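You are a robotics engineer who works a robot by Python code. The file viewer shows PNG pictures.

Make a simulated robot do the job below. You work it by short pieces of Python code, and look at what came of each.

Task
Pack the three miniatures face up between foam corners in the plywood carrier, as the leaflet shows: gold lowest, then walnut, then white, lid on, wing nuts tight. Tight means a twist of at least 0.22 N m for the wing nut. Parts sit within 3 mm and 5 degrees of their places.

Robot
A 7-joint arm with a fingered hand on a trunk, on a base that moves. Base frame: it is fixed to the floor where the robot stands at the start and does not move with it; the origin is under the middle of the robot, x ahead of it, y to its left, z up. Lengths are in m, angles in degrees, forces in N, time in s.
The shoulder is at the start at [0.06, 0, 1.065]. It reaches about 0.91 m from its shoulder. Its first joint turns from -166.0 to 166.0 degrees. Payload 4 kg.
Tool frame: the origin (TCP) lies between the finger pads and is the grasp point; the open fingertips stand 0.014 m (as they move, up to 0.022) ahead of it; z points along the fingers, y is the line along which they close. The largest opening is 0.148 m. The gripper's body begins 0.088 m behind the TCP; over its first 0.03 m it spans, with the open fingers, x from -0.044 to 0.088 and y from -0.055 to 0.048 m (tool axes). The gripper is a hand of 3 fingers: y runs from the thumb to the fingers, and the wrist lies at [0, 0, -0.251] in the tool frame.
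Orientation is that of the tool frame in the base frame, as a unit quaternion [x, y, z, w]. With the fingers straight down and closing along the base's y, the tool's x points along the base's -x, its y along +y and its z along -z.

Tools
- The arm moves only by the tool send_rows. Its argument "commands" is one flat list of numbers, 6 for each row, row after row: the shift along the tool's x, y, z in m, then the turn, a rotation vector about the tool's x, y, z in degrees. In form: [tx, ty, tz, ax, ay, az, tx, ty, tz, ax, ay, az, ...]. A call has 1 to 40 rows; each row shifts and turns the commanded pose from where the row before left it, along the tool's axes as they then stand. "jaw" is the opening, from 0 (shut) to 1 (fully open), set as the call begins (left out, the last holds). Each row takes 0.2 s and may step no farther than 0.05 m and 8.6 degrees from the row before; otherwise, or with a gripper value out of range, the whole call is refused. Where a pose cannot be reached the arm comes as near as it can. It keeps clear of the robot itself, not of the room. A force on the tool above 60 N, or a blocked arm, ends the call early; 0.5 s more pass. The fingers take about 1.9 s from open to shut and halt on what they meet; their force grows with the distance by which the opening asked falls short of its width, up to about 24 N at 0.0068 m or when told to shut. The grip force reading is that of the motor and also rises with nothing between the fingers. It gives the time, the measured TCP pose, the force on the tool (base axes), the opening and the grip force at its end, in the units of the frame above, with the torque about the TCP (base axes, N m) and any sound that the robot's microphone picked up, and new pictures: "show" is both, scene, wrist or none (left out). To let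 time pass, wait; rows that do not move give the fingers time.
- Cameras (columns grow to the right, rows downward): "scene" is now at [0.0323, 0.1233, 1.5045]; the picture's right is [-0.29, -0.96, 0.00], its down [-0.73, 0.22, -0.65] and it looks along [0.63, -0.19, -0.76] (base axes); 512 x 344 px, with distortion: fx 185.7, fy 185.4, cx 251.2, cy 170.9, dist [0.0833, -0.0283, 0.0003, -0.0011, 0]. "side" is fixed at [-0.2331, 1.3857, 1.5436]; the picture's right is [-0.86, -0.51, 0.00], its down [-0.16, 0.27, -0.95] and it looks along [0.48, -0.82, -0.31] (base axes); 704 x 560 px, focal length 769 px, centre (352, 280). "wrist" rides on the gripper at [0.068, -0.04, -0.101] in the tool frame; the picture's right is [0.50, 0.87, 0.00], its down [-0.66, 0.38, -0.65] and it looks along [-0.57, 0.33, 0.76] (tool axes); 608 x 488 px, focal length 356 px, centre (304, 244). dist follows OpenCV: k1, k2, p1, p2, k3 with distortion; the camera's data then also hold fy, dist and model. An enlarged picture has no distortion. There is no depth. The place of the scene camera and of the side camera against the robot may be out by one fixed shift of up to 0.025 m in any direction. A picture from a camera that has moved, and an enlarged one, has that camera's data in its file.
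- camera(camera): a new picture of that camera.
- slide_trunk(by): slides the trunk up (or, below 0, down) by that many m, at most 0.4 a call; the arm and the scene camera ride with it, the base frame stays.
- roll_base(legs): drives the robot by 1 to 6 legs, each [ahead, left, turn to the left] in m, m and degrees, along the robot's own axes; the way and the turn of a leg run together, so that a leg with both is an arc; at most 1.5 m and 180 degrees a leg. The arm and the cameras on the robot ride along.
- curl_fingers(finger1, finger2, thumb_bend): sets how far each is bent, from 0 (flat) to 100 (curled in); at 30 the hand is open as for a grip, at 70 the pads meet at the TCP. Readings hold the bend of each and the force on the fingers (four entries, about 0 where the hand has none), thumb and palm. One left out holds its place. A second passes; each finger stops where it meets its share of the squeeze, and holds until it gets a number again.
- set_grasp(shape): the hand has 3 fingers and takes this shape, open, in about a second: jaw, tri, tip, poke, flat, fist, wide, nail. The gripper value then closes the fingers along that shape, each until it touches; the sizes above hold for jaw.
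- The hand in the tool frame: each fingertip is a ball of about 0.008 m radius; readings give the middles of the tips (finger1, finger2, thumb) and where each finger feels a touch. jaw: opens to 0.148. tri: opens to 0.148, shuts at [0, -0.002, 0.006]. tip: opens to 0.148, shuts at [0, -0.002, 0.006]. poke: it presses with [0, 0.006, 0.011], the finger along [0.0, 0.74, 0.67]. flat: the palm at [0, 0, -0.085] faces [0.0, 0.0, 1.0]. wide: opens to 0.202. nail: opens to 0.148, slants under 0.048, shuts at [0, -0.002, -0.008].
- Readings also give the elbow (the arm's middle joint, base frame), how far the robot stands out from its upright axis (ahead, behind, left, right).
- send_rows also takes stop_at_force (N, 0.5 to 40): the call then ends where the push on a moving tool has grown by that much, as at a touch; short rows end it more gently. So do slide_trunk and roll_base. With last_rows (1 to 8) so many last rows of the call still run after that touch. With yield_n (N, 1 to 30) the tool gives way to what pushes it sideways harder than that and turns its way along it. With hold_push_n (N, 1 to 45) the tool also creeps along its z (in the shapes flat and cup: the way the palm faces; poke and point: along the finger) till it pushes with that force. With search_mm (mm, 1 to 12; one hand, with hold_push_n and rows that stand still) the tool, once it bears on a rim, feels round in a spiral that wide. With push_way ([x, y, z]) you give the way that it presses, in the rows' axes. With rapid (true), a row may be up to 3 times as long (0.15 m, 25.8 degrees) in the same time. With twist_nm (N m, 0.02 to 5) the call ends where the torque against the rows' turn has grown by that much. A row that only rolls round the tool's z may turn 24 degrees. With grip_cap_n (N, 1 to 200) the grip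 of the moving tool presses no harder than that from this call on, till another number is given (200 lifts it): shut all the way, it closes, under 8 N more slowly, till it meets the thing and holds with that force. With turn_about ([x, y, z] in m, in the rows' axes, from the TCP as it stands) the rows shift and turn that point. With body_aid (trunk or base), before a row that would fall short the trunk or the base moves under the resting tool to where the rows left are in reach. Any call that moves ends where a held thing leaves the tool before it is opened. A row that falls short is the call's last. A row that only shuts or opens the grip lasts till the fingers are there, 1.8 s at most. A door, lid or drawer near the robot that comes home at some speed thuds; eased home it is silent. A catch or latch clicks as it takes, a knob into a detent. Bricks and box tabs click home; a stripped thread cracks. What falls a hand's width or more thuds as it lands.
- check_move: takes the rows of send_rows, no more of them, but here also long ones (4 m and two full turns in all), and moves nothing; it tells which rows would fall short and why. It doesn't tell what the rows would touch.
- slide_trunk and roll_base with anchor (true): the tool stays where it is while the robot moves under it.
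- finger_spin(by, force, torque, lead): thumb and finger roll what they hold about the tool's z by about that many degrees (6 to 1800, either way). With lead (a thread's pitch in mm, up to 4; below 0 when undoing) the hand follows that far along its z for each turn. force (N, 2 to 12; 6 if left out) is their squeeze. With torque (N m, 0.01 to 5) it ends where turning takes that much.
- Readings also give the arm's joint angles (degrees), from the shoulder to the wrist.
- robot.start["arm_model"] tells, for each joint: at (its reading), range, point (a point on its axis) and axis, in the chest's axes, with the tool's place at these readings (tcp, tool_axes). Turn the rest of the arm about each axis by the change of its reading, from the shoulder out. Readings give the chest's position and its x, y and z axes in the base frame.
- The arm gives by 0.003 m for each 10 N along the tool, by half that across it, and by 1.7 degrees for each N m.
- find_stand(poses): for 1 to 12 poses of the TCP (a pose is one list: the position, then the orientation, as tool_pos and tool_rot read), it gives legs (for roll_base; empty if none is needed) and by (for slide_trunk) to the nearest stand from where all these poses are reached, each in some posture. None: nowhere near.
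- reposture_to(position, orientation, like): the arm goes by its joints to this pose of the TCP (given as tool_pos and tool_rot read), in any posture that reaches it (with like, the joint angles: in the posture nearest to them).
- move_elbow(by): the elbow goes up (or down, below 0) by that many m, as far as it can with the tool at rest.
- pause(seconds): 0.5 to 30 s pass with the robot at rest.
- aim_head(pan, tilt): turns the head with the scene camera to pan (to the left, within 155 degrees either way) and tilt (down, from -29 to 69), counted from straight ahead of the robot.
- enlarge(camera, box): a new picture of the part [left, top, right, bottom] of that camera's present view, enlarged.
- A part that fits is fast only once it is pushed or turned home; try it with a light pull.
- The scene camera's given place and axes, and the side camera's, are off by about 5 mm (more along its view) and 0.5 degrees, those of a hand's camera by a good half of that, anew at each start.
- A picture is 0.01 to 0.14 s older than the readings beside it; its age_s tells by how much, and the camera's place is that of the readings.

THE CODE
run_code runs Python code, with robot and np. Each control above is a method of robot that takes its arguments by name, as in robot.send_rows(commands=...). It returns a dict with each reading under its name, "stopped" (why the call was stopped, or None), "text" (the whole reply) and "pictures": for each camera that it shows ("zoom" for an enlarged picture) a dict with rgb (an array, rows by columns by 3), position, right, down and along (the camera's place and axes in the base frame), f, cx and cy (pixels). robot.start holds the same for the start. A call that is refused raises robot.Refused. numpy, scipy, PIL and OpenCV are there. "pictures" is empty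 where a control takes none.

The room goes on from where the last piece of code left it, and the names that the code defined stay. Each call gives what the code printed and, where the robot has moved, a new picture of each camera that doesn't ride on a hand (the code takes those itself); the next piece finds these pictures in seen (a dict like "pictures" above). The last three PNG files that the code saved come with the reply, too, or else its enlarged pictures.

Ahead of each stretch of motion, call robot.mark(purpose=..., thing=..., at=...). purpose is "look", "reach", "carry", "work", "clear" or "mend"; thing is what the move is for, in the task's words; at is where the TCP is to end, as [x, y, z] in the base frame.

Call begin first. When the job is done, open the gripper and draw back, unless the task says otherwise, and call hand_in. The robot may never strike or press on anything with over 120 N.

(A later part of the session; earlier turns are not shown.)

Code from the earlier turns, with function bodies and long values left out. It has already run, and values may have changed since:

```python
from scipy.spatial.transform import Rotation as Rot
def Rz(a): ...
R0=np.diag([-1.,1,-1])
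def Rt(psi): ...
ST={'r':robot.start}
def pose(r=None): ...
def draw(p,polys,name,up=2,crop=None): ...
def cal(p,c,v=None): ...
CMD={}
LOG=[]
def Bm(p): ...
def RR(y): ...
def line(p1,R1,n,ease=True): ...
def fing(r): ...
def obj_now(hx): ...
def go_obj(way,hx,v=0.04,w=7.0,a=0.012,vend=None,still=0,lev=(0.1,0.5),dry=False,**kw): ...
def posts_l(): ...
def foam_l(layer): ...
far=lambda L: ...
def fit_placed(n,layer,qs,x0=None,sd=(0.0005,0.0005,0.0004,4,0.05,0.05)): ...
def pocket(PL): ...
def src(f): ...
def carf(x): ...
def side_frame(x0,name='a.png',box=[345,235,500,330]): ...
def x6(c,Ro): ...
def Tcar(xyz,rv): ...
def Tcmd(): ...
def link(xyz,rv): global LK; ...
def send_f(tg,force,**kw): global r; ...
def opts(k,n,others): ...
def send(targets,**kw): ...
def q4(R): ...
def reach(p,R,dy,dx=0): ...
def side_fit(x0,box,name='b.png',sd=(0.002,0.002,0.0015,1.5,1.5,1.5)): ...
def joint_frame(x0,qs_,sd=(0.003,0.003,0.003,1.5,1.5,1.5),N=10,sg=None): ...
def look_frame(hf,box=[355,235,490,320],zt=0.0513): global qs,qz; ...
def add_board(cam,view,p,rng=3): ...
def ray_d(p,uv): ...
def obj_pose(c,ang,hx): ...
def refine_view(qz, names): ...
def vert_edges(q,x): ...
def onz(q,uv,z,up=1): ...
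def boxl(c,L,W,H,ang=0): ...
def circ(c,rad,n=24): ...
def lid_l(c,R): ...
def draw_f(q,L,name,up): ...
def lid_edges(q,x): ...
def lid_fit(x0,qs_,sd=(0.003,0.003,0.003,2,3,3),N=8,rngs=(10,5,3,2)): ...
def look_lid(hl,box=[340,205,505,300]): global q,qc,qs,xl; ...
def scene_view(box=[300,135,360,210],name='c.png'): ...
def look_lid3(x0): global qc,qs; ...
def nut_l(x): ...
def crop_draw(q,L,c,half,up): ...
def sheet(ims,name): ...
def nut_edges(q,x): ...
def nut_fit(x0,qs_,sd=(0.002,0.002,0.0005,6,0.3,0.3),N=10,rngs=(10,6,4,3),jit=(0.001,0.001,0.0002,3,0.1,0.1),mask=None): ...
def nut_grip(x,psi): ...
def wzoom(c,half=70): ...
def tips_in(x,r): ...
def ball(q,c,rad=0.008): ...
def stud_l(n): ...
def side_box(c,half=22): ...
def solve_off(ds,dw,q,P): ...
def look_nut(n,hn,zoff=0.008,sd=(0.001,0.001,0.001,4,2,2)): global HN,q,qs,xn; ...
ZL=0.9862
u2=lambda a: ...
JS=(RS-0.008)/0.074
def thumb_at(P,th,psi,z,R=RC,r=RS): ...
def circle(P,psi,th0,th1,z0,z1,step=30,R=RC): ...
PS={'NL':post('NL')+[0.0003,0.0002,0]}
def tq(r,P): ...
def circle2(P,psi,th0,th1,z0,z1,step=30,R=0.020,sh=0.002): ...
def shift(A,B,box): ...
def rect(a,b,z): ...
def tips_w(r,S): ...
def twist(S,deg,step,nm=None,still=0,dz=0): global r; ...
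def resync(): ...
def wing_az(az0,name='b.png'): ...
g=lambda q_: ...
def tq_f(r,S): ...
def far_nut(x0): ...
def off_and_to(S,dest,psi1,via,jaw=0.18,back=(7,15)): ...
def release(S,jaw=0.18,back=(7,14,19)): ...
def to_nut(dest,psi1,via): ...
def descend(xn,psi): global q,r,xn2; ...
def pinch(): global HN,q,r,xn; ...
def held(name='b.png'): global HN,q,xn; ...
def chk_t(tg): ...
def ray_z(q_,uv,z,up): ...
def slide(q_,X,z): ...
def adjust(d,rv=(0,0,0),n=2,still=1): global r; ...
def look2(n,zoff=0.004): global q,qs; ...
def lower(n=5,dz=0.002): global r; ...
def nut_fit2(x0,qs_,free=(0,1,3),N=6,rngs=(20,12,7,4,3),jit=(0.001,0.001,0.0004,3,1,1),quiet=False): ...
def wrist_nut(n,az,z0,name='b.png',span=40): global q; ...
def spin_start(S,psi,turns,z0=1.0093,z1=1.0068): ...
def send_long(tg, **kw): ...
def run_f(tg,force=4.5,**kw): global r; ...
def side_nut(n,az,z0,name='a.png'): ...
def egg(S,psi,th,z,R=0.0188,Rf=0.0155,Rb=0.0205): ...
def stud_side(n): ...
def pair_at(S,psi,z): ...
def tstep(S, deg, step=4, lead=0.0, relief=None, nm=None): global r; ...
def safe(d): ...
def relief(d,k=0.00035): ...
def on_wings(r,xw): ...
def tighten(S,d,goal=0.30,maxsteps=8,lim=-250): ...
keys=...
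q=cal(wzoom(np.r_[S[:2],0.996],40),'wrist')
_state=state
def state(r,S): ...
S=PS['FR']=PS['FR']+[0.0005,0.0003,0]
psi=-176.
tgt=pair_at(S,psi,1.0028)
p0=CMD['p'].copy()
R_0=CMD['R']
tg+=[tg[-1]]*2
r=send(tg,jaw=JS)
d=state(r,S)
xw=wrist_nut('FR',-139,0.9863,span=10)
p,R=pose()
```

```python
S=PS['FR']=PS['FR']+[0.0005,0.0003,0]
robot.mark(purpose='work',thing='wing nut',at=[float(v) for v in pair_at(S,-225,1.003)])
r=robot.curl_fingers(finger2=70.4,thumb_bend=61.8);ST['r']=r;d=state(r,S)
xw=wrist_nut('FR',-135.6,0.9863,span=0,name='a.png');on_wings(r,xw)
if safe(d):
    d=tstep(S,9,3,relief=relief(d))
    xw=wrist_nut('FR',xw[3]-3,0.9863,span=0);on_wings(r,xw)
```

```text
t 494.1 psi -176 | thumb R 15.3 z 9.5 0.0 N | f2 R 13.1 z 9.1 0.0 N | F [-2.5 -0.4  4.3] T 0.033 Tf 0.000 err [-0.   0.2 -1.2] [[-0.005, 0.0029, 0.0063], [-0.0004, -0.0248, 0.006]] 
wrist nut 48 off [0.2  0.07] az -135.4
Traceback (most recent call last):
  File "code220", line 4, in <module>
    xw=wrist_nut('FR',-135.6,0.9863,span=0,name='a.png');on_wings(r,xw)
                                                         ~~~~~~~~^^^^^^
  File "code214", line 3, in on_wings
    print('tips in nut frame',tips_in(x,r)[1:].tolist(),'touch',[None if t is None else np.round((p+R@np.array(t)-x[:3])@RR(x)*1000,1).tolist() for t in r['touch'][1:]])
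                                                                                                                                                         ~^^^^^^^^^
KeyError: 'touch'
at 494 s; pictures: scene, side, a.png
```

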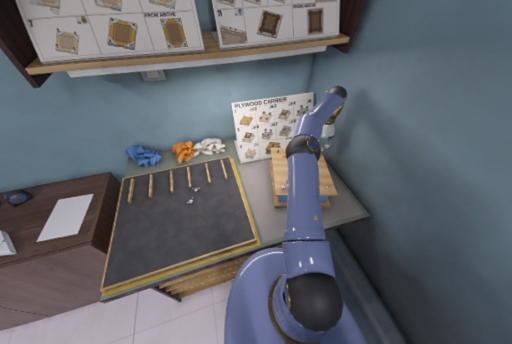

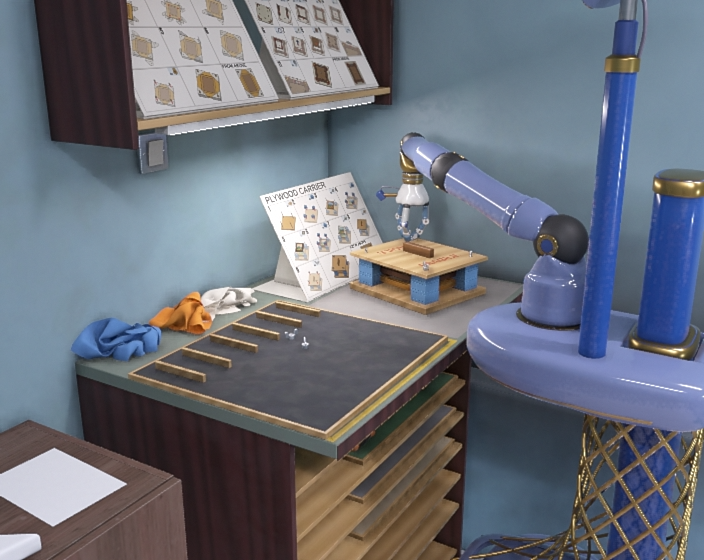

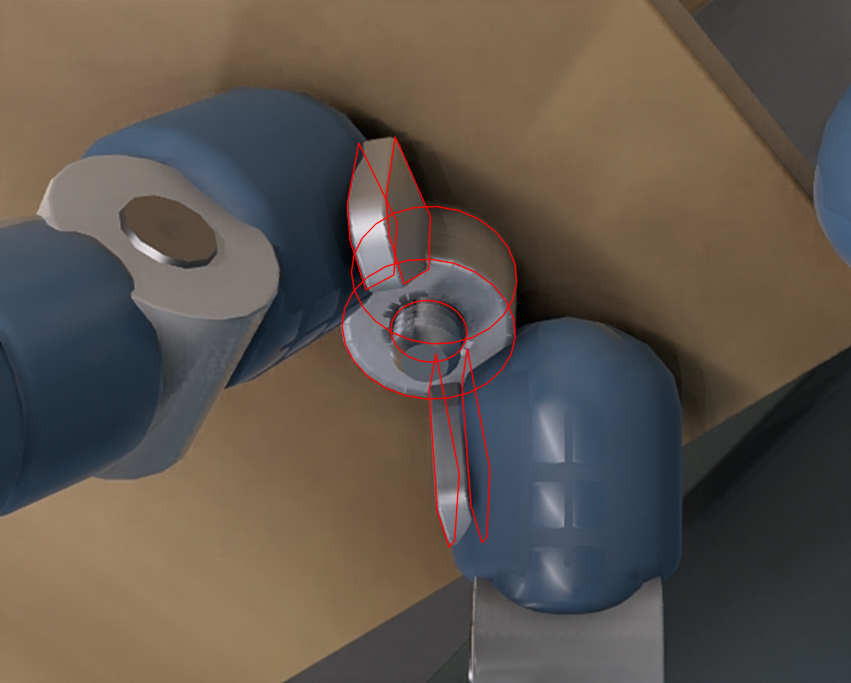

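```python
def on_wings(r,xw):
    p,R=pose(r);x=np.r_[xw[:2],ZL,xw[3],0,0]
    print('   tips in nut frame',tips_in(x,r)[1:].tolist(),'touch',[None if t is None else np.round((p+R@np.array(t)-x[:3])@RR(x)*1000,1).tolist() for t in (r.get('touch') or [None]*3)[1:]],'mean F',r.get('mean force'))
on_wings(r,xw)
d=tstep(S,9,3,relief=np.array([0,0,0.001]))
xw=wrist_nut('FR',xw[3]-3,0.9863,span=0);on_wings(r,xw)
```

```text
tips in nut frame [[8.8, 9.8, 9.1], [-12.8, -8.2, 9.5]] touch [None, None] mean F [-0.62, -0.06, 4.08]
t 495.5 psi -185 | thumb R 14.4 z 9.5 2.8 N | f2 R 15.9 z 10.0 4.6 N | F [ 0.6 -1.7  0.8] T 0.120 Tf 0.119 err [ 0.3 -1.2 -1.2] [[-0.0071, 0.0042, 0.0064], [0.0, -0.025, 0.007]] 
wrist nut 41 off [ 0.37 -0.71] az -136.6
   tips in nut frame [[12.7, 8.5, 10.0], [-13.7, -5.8, 9.5]] touch [[17.3, 2.2, 15.3], [-13.6, -2.1, 9.7]] mean F [1.26, -1.24, 0.61]
at 496 s; pictures: scene, side, b.png
```

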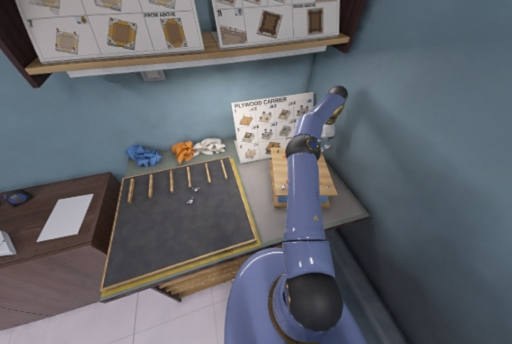

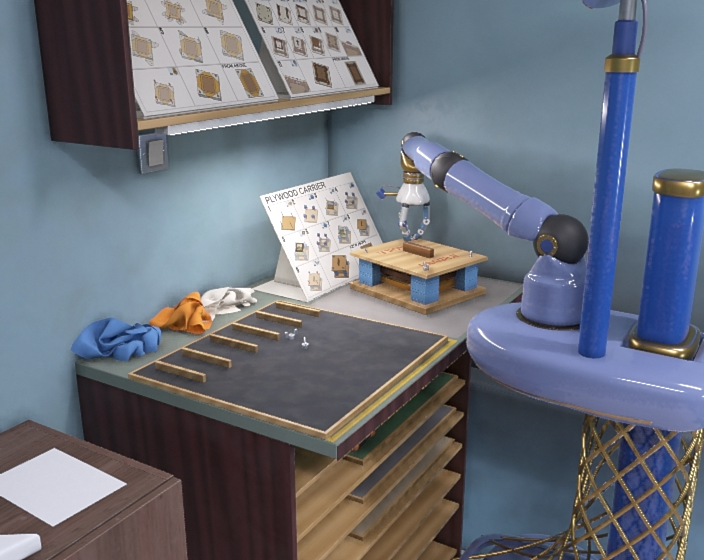

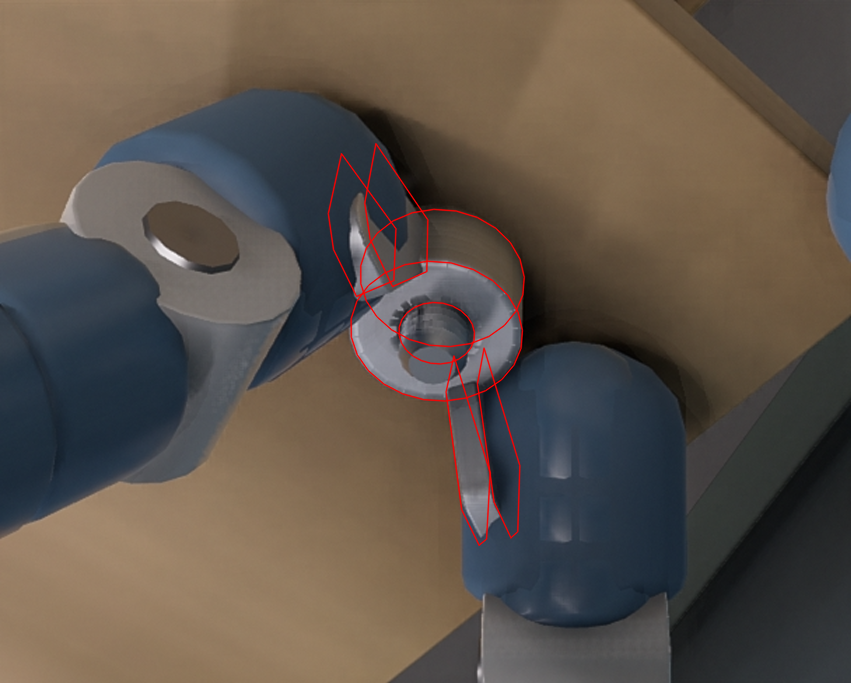

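```python
def offs(r,xw): x=np.r_[xw[:2],ZL,xw[3],0,0];T=tips_in(x,r);return T[1],T[2]
def creep(n,goal=0.29,maxsteps=4,deg=6,lead=0.0004):
    global d,xw
    for k in range(maxsteps):
        a,b=offs(r,xw)
        if not safe(d) or abs(a[1])<5 or abs(b[1])<3.6: print('hold on');break
        if min(d['T'],d['Tf'])>=goal-0.03 and (d['T']+d['Tf'])/2>=goal: print('tight');break
        rl=relief(d);rl[2]+=0.0004*(d['F'][2]>2.5)
        d=tstep(S,deg,3,lead=lead,relief=rl)
        xw=wrist_nut(n,xw[3]-2,0.9863,span=0);on_wings(r,xw)
creep('FR',maxsteps=2)
```

```text
t 496.8 psi -191 | thumb R 13.8 z 11.6 1.0 N | f2 R 17.0 z 10.5 3.2 N | F [-1.  -0.3  0.4] T 0.068 Tf 0.069 err [-1.7 -0.9  0.9] [[-0.008, 0.0048, 0.008], [0.0, -0.025, 0.007]] 
wrist nut 42 off [-0.1   0.23] az -138.0
   tips in nut frame [[15.9, 6.5, 10.5], [-12.6, -5.2, 11.6]] touch [[17.4, 3.7, 11.1], [-12.2, -0.4, 10.9]] mean F [-1.83, 0.11, 1.34]
t 498.1 psi -197 | thumb R 14.6 z 11.0 0.3 N | f2 R 17.7 z 10.9 2.6 N | F [-3.3 -1.5  1.1] T 0.103 Tf 0.041 err [-1.4 -0.2  0.4] [[-0.0064, 0.0068, 0.006], [-0.0003, -0.0249, 0.0059]] 
wrist nut 37 off [ 0.23 -0.23] az -141.3
   tips in nut frame [[16.1, 7.1, 10.9], [-13.4, -6.0, 11.0]] touch [[15.6, 1.9, 13.0], None] mean F [-5.15, -0.08, 2.06]
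at 499 s; pictures: scene, side, b.png
```

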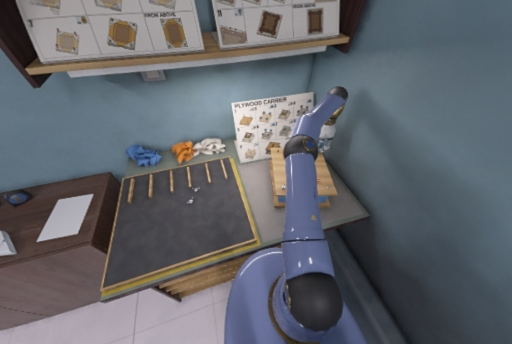

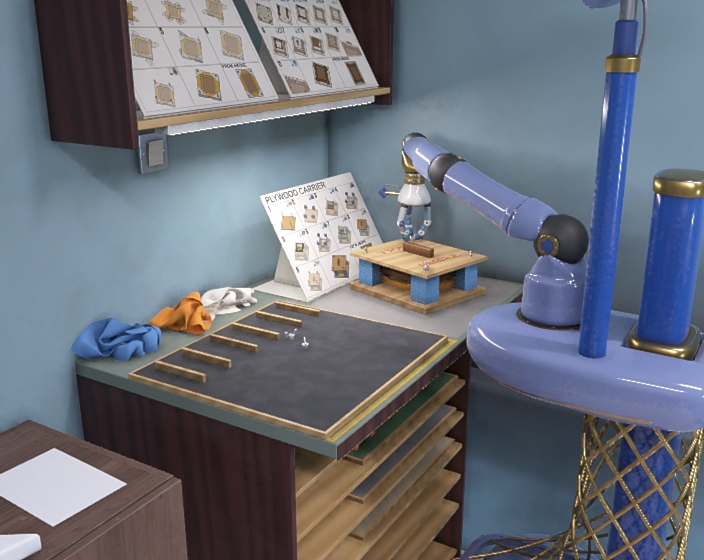

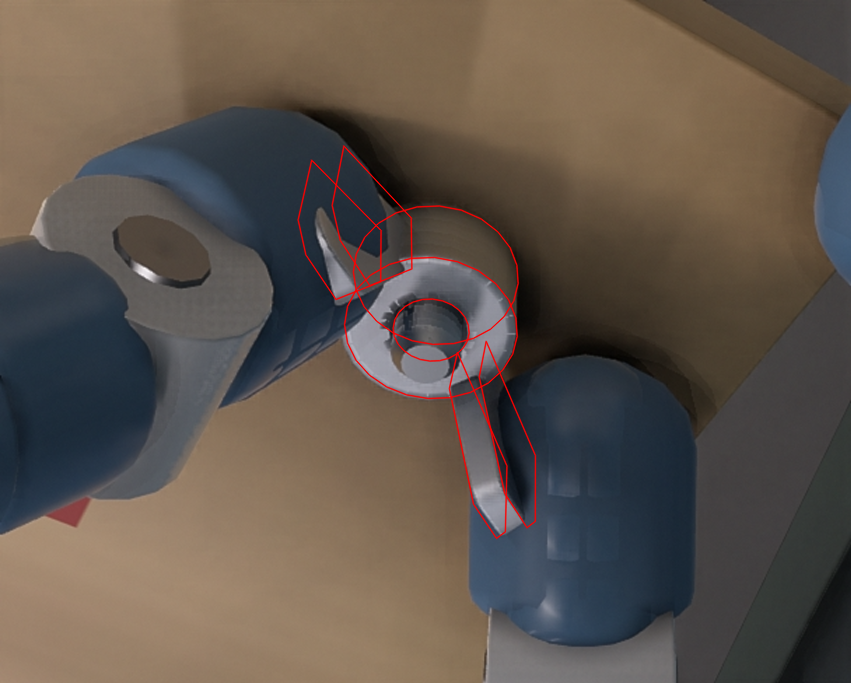

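```python
OO=np.array([0.0071,-0.004,0]);TILT=Rot.from_rotvec(np.radians(2)*u2(60)).as_matrix()
def pair_pose(S,psi,z): return (pair_at(S,psi,z),Rz(psi)@TILT@R0)
psi=-168.;tp=pair_pose(S,psi,1.0030);p0=CMD['p'].copy();R_0=CMD['R']
tg=[(p0,R_0)]+line(*tp,6);tg+=[tg[-1]]*2
robot.mark(purpose='mend',thing='wing nut',at=[float(v) for v in tp[0]])
r=send(tg,jaw=0.21,grip_cap_n=15);CMD['y']=psi;d=state(r,S);fing(r)
xw=wrist_nut('FR',-141,0.9863,span=0)
p,R=pose();print('stud in hand',np.round(Rz(-CMD['y'])[:2,:2]@(xw[:2]-p[:2])*1000,1))
```

```text
t 500.8 psi -168 | thumb R 20.4 z 9.5 0.0 N | f2 R 22.2 z 9.3 0.0 N | F [ 0.7 -1.1  1.2] T 0.046 Tf 0.000 err [-2.2 -0.6 -1.2] [[-0.0201, 0.012, 0.0059], [-0.0003, -0.0241, 0.0058]] 
bend [61.0, 62.0, 61.0] r [0.0247, 0.0234, 0.0241] [[0.0212, 0.0126, 0.0063], [-0.0201, 0.012, 0.0059], [-0.0003, -0.0241, 0.0058]] ff [0.0, 0.0, 0.1, 0.0, 0.0, 0.0] None
wrist nut 57 off [0.77 0.06] az -139.4
stud in hand [ 4.1 -4. ]
at 501 s; pictures: scene, side, b.png
```

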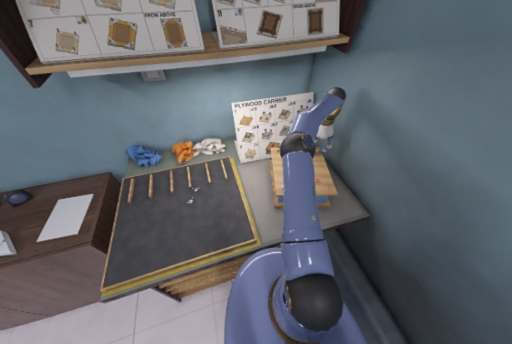

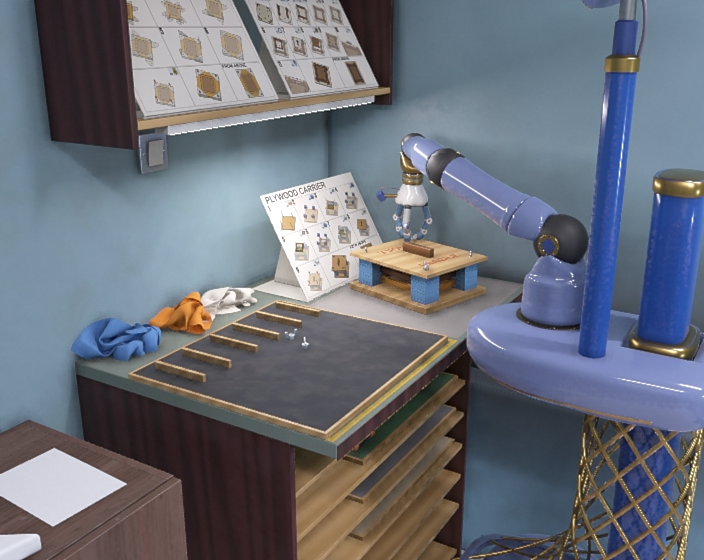

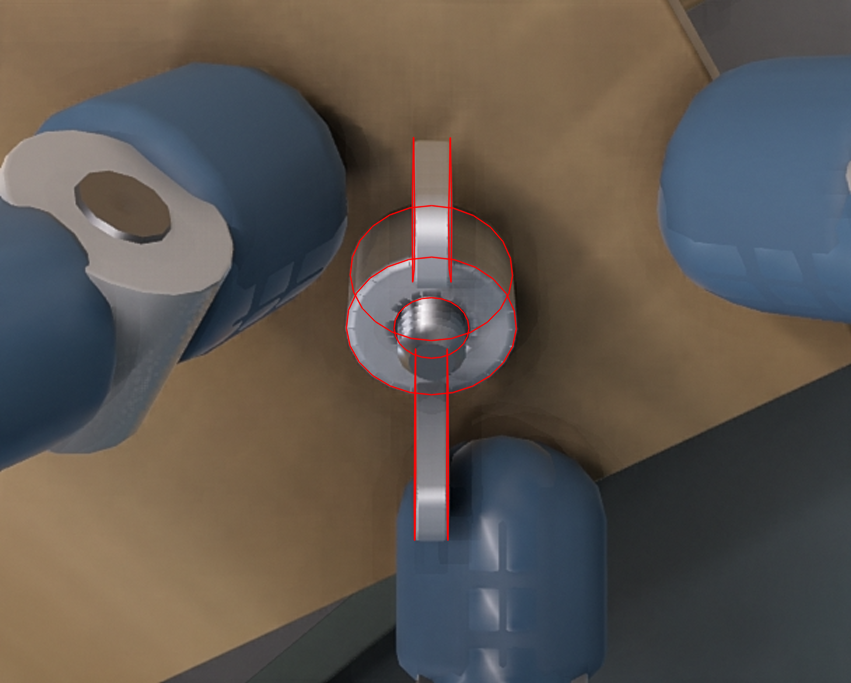

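```python
S=PS['FR']=PS['FR']+[0.0006,0.0,0]
CMD['p']=CMD['p']+[-0.0012,-0.0003,0]
tp=pair_pose(S,psi,1.0030)
r=send([tp,tp,tp]);CMD['y']=psi;d=state(r,S)
robot.mark(purpose='work',thing='wing nut',at=[float(v) for v in pair_at(S,-240,1.003)])
r=robot.curl_fingers(finger2=73,thumb_bend=68.2);ST['r']=r;d=state(r,S)
xw=wrist_nut('FR',-140,0.9863,span=0);on_wings(r,xw)
p,R=pose();print('stud in hand',np.round(Rz(-CMD['y'])[:2,:2]@(xw[:2]-p[:2])*1000,1))
```

```text
t 501.7 psi -168 | thumb R 21.5 z 9.4 0.0 N | f2 R 20.3 z 9.2 0.1 N | F [0.1 0.2 4. ] T -0.028 Tf 0.000 err [-0.   0.3 -1.3] [[-0.0201, 0.012, 0.0059], [-0.0003, -0.0241, 0.0058]] 
t 502.9 psi -168 | thumb R 11.6 z 9.8 3.6 N | f2 R 10.7 z 11.8 2.4 N | F [0.2 0.5 3.9] T 0.025 Tf 0.052 err [ 0.2 -0.3  0.1] [[-0.0069, 0.0063, 0.005], [0.0, -0.0134, 0.0069]] 
wrist nut 25 off [1.84 0.22] az -139.3
   tips in nut frame [[6.3, 8.6, 11.8], [-9.3, -5.3, 9.8]] touch [[6.1, 3.6, 3.8], [-8.3, -3.2, 9.3]] mean F [0.33, 0.44, 4.44]
stud in hand [ 5.4 -4.2]
at 503 s; pictures: scene, side, b.png
```

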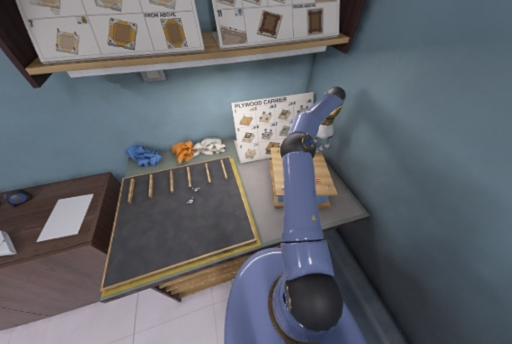

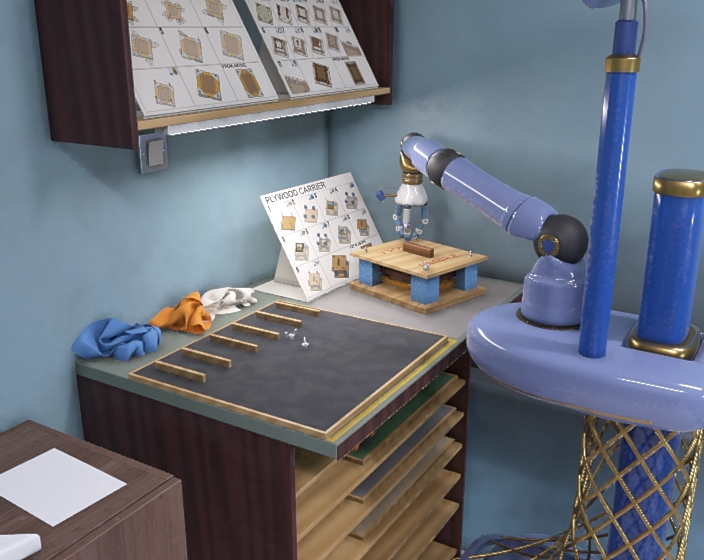

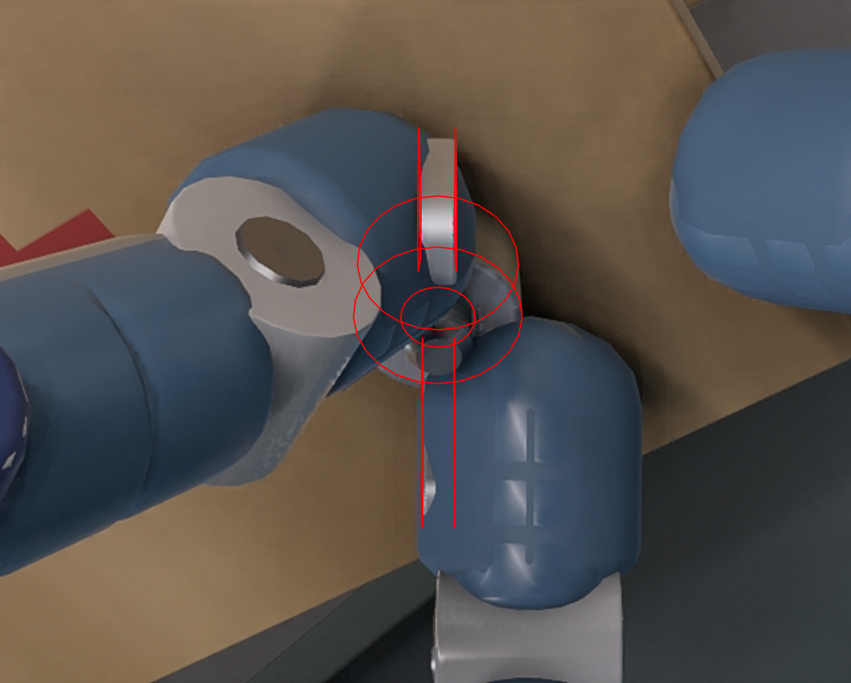

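```python
print(r['gripper_force'])
r=robot.pause(seconds=0.6);ST['r']=r;d=state(r,S);print(r['gripper_force'],r['bend'])
xw=wrist_nut('FR',-140,0.9863,span=0);on_wings(r,xw)
x1,qF8=side_nut('FR',xw[3],0.9864)
for l in LOG:
    if l[1]['time_s']>405 and max(l[1]['finger forces'])>0.25: print(l[1]['time_s'],l[1]['gripper_force'],l[1]['finger forces'],l[1]['ft_force'],l[1]['wrist_torque'],l[1].get('mean force'))
```

```text
2.5
t 503.6 psi -168 | thumb R 9.3 z 9.5 7.9 N | f2 R 10.3 z 11.7 8.6 N | F [-0.5 -2.   3.7] T 0.035 Tf 0.127 err [-1.1 -1.7 -0.9] [[-0.0073, 0.0047, 0.0041], [0.0001, -0.0127, 0.0062]] 
8.5 [61.0, 70.0, 67.0]
wrist nut 21 off [1.49 0.63] az -139.0
   tips in nut frame [[7.8, 7.7, 11.7], [-7.1, -3.9, 9.5]] touch [[6.8, 4.7, 3.2], [-6.4, -1.9, 9.8]] mean F [-0.72, -0.86, 4.36]
side 30 gap mm -0.47 xy off [18.01  4.  ]
413.1 7.2 [0.1, 6.1, 0.0, 0.0, 8.4, 0.1] [-0.8, -3.7, 0.2] [-0.03, -0.01, 0.12] None
415.7 9.0 [0.1, 7.0, 0.0, 0.0, 11.2, 0.1] [-1.0, -6.0, 0.4] [-0.1, 0.03, 0.22] [-1.02, -5.71, -0.06]
418.4 10.4 [0.0, 8.1, 0.0, 0.1, 12.1, 0.0] [-1.3, -4.5, 0.2] [-0.09, 0.07, 0.21] [-1.1, -5.11, -0.05]
421.2 12.4 [0.0, 9.7, 0.0, 0.0, 13.8, 0.1] [-1.3, -5.7, -2.3] [-0.05, 0.11, 0.35] [-1.73, -6.57, -2.34]
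435.7 4.9 [4.4, 0.0, 0.0, 0.0, 5.4, 0.0] [-0.1, -0.1, -0.6] [0.0, 0.02, 0.04] [0.29, 0.2, 0.02]
436.4 4.3 [4.4, 0.1, 0.0, 0.0, 5.4, 0.0] [-0.1, 0.0, 0.5] [0.03, 0.02, 0.0] None
448.1 0.1 [0.0, 0.0, 0.1, 0.0, 1.7, 0.0] [-0.6, -1.4, -0.4] [-0.05, -0.04, -0.03] None
467.4 10.8 [0.1, 8.8, 0.0, 0.0, 12.0, 0.0] [-3.4, 0.1, 0.7] [-0.03, 0.05, 0.14] None
470.0 0.7 [0.0, 0.0, 0.0, 0.1, 1.1, 0.1] [-1.0, 1.1, 0.6] [0.02, 0.03, 0.0] [-0.52, -0.71, 0.06]
475.1 67.9 [0.0, 3.6, 0.1, 0.0, 132.7, 0.0] [-7.6, -6.1, 6.2] [0.37, 0.04, -0.06] [-7.86, -3.67, 5.81]
490.4 4.6 [0.0, 3.7, 0.0, 0.0, 5.3, 0.0] [-5.7, 6.9, -0.5] [0.02, 0.04, -0.01] [-6.77, 5.72, 1.56]
495.5 3.9 [0.1, 4.6, 0.0, 0.1, 2.8, 0.0] [0.6, -1.7, 0.8] [0.01, 0.02, 0.12] [1.26, -1.24, 0.61]
496.8 2.2 [0.0, 3.2, 0.0, 0.0, 1.0, 0.1] [-1.0, -0.3, 0.4] [-0.08, -0.23, 0.08] [-1.83, 0.11, 1.34]
498.1 1.1 [0.0, 2.6, 0.0, 0.0, 0.3, 0.0] [-3.3, -1.5, 1.1] [-0.07, -0.28, 0.14] [-5.15, -0.08, 2.06]
502.9 2.5 [0.0, 2.4, 0.0, 0.1, 3.6, 0.0] [0.2, 0.5, 3.9] [-0.01, 0.19, 0.02] [0.33, 0.44, 4.44]
503.6 8.5 [0.0, 8.6, 0.0, 0.0, 7.9, 0.1] [-0.5, -2.0, 3.7] [-0.07, 0.05, 0.05] [-0.72, -0.86, 4.36]
at 504 s; pictures: scene, side, b.png, a.png
```

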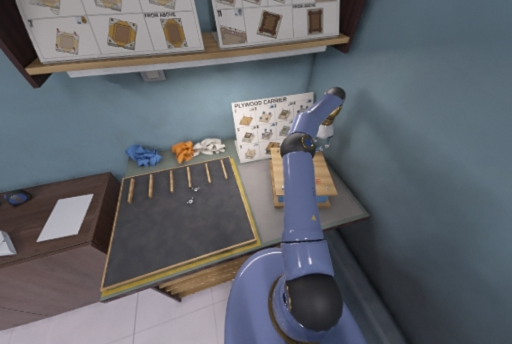

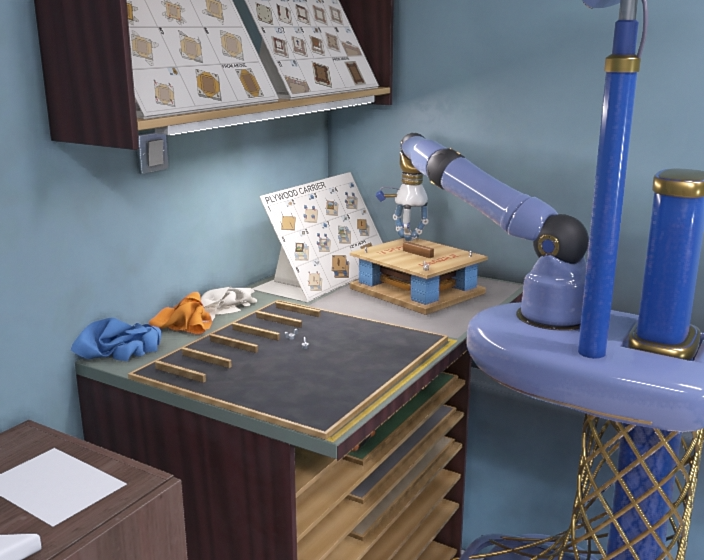

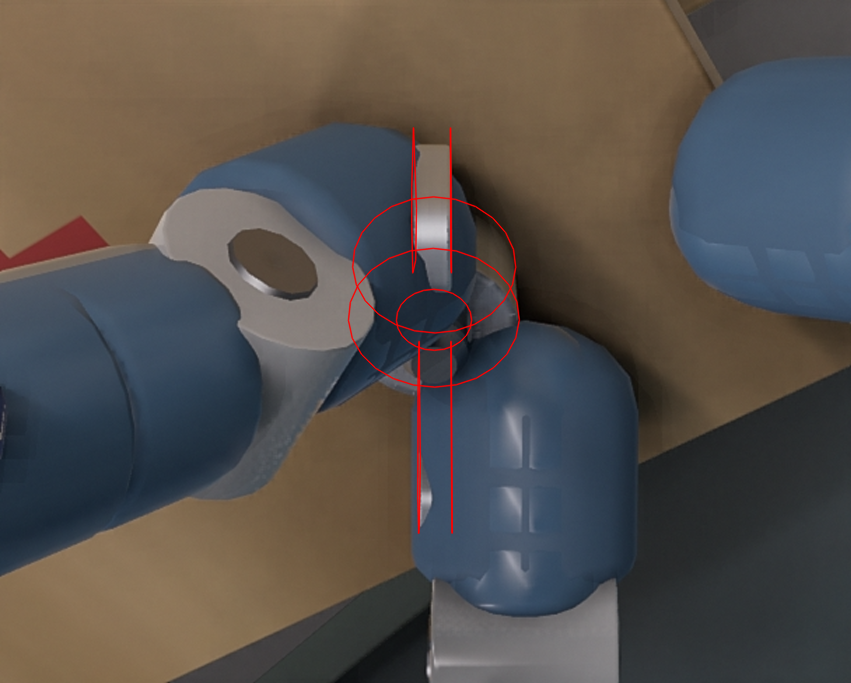

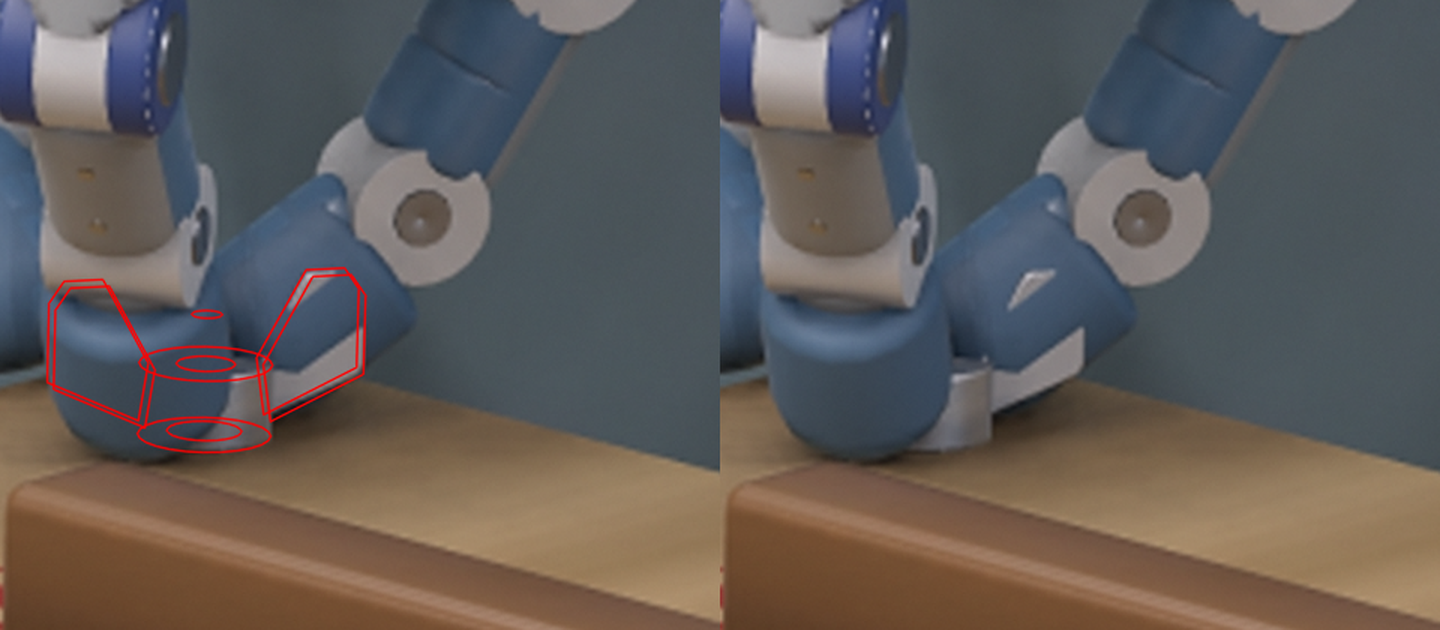

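```python
S=PS['FR']=PS['FR']+[0.0012,0.0002,0]
OO=np.array([0.009,-0.0072,0])
psi=-174.;tp=pair_pose(S,psi,1.0042);p0=CMD['p'].copy();R_0=CMD['R']
tg=[(p0,R_0)]*3+line(*tp,3);tg+=[tg[-1]]*3
robot.mark(purpose='mend',thing='wing nut',at=[float(v) for v in tp[0]])
r=send(tg,jaw=0.29,grip_cap_n=20);CMD['y']=psi;d=state(r,S);fing(r)
xw=wrist_nut('FR',-139,0.9861,span=0)
p,R=pose();print('stud in hand',np.round(Rz(-CMD['y'])[:2,:2]@(xw[:2]-p[:2])*1000,1))
x1,qF8=side_nut('FR',xw[3],0.9862)
```

```text
t 506.9 psi -174 | thumb R 24.9 z 11.4 0.0 N | f2 R 26.5 z 11.1 0.1 N | F [ 0.3 -0.2  0.4] T -0.011 Tf 0.000 err [ 1.   0.9 -0.5] [[-0.0254, 0.0151, 0.0059], [-0.0003, -0.0294, 0.0055]] 
bend [59.0, 58.0, 58.0] r [0.0279, 0.0295, 0.0294] [[0.0241, 0.0141, 0.0061], [-0.0254, 0.0151, 0.0059], [-0.0003, -0.0294, 0.0055]] ff [0.1, 0.1, 0.0, 0.0, 0.0, 0.0] None
wrist nut 47 off [-0.75  0.14] az -138.6
stud in hand [10.8 -6.6]
side 41 gap mm 0.45 xy off [18.12  4.  ]
at 507 s; pictures: scene, side, b.png, a.png
```

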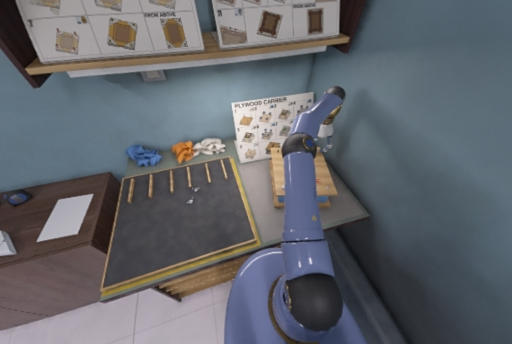

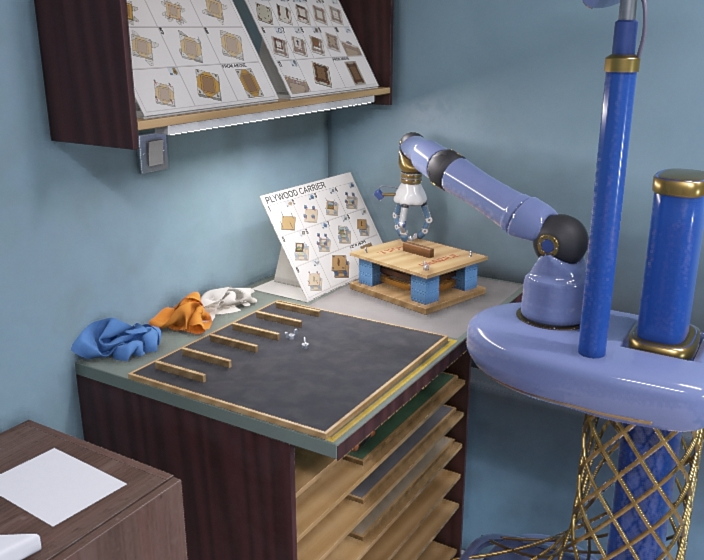

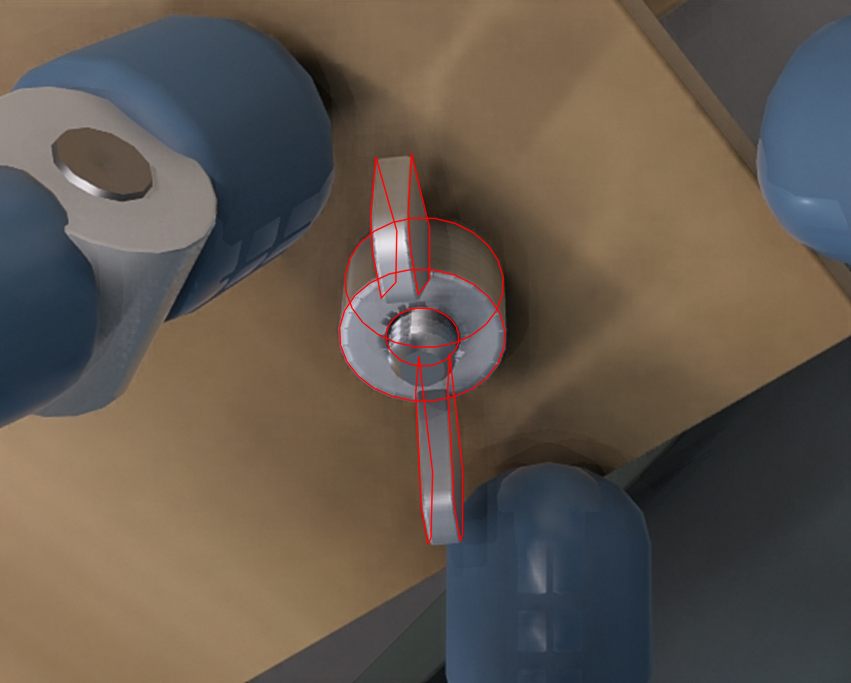

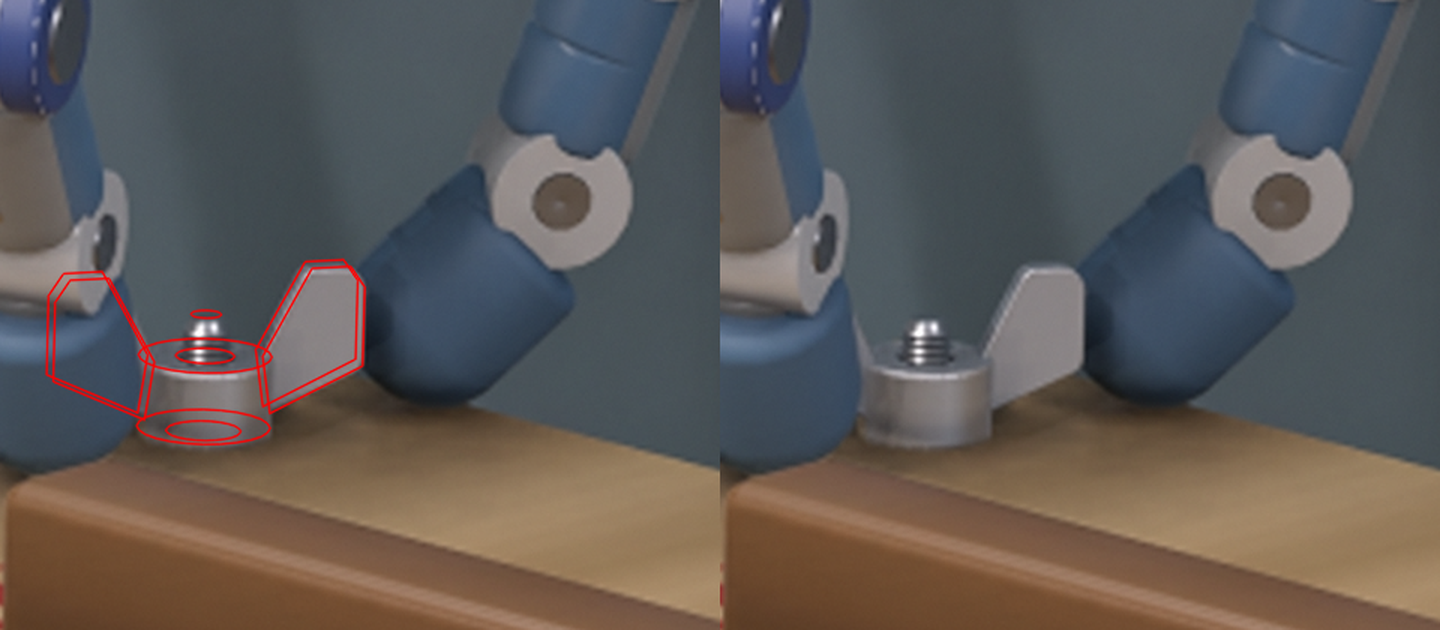

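```python
S=PS['FR']=PS['FR']+[-0.0005,0.0001,0]
robot.mark(purpose='work',thing='wing nut',at=[float(v) for v in CMD['p']])
r=robot.curl_fingers(finger2=66.8,thumb_bend=64.6);ST['r']=r;d=state(r,S);on_wings(r,xw)
r=robot.pause(seconds=0.5);ST['r']=r;d=state(r,S)
xw=wrist_nut('FR',-140,0.9861,span=0);on_wings(r,xw)
```

```text
t 508.2 psi -174 | thumb R 16.9 z 10.5 8.9 N | f2 R 15.0 z 10.8 5.7 N | F [-3.9  3.5 -0.3] T 0.153 Tf 0.195 err [-0.2  0.8 -0.9] [[-0.0108, 0.0082, 0.0061], [0.0004, -0.0205, 0.0063]] 
   tips in nut frame [[9.5, 11.7, 10.8], [-16.2, -5.4, 10.5]] touch [[9.4, 5.4, 11.2], [-15.1, 1.0, 10.7]] mean F [-2.06, 3.32, 0.17]
t 508.7 psi -174 | thumb R 17.4 z 11.5 9.1 N | f2 R 13.0 z 11.9 6.2 N | F [-3.5  3.7  0.5] T 0.165 Tf 0.217 err [ 0.6  2.1 -1.3] [[-0.011, 0.0075, 0.0046], [0.0004, -0.0192, 0.0049]] 
wrist nut 35 off [ 0.75 -0.14] az -138.5
   tips in nut frame [[8.5, 9.7, 11.9], [-16.2, -5.6, 11.5]] touch [[7.8, 4.8, 11.6], [-17.1, -2.1, 11.6]] mean F [-3.67, 3.34, 0.19]
at 509 s; pictures: scene, side, b.png
```

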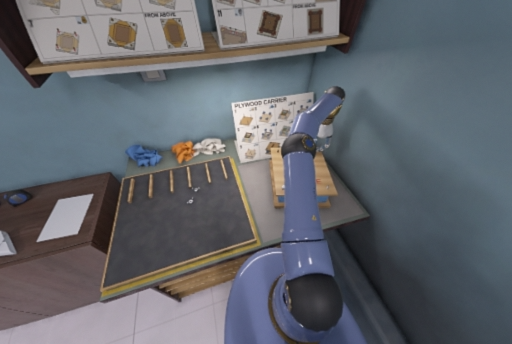

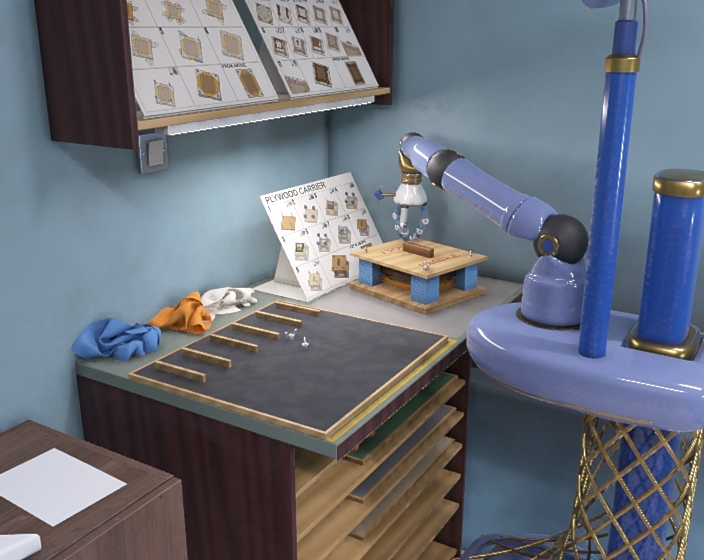

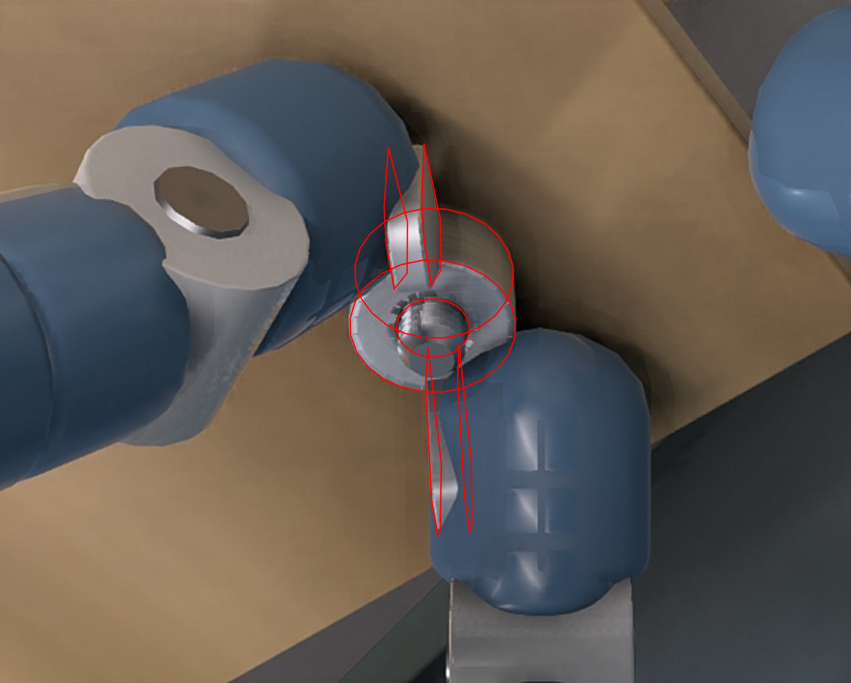

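```python
def safe(d): return d['Rt']>12.5 and d['R2']>11 and d['ft']<17 and d['f2']<15 and np.hypot(*d['F'][:2])<7 and d['zt']<13
robot.mark(purpose='work',thing='wing nut',at=[float(v) for v in pair_at(S,-225,1.003)])
creep('FR',maxsteps=2,deg=9,lead=0.0005)
```

```text
t 510.1 psi -183 | thumb R 16.7 z 11.5 3.4 N | f2 R 13.6 z 10.6 1.5 N | F [-3.3 -0.3 -0.4] T 0.061 Tf 0.077 err [-0.2  1.3 -0.2] [[-0.011, 0.0085, 0.006], [0.0004, -0.0192, 0.0049]] 
wrist nut 46 off [1.01 1.11] az -139.6
   tips in nut frame [[12.7, 7.9, 10.6], [-14.5, -4.6, 11.5]] touch [[18.0, 1.6, 15.1], [-13.6, -1.6, 11.6]] mean F [-5.14, 0.54, 2.91]
t 511.6 psi -191 | thumb R 14.5 z 8.9 0.0 N | f2 R 16.3 z 9.3 0.0 N | F [-5.  -1.2  2.4] T 0.200 Tf 0.000 err [0. 0. 0.] [[-0.0123, 0.0083, 0.0058], [0.0, -0.0199, 0.0061]] stopped in row 5: the held thing left the tool; the commanded pose is now the measured one
wrist nut 51 off [ 0.84 -0.18] az -146.9
   tips in nut frame [[16.0, 4.9, 9.3], [-12.6, -6.6, 8.9]] touch [None, None] mean F [-3.98, -1.0, 1.94]
at 512 s; pictures: scene, side, b.png
```

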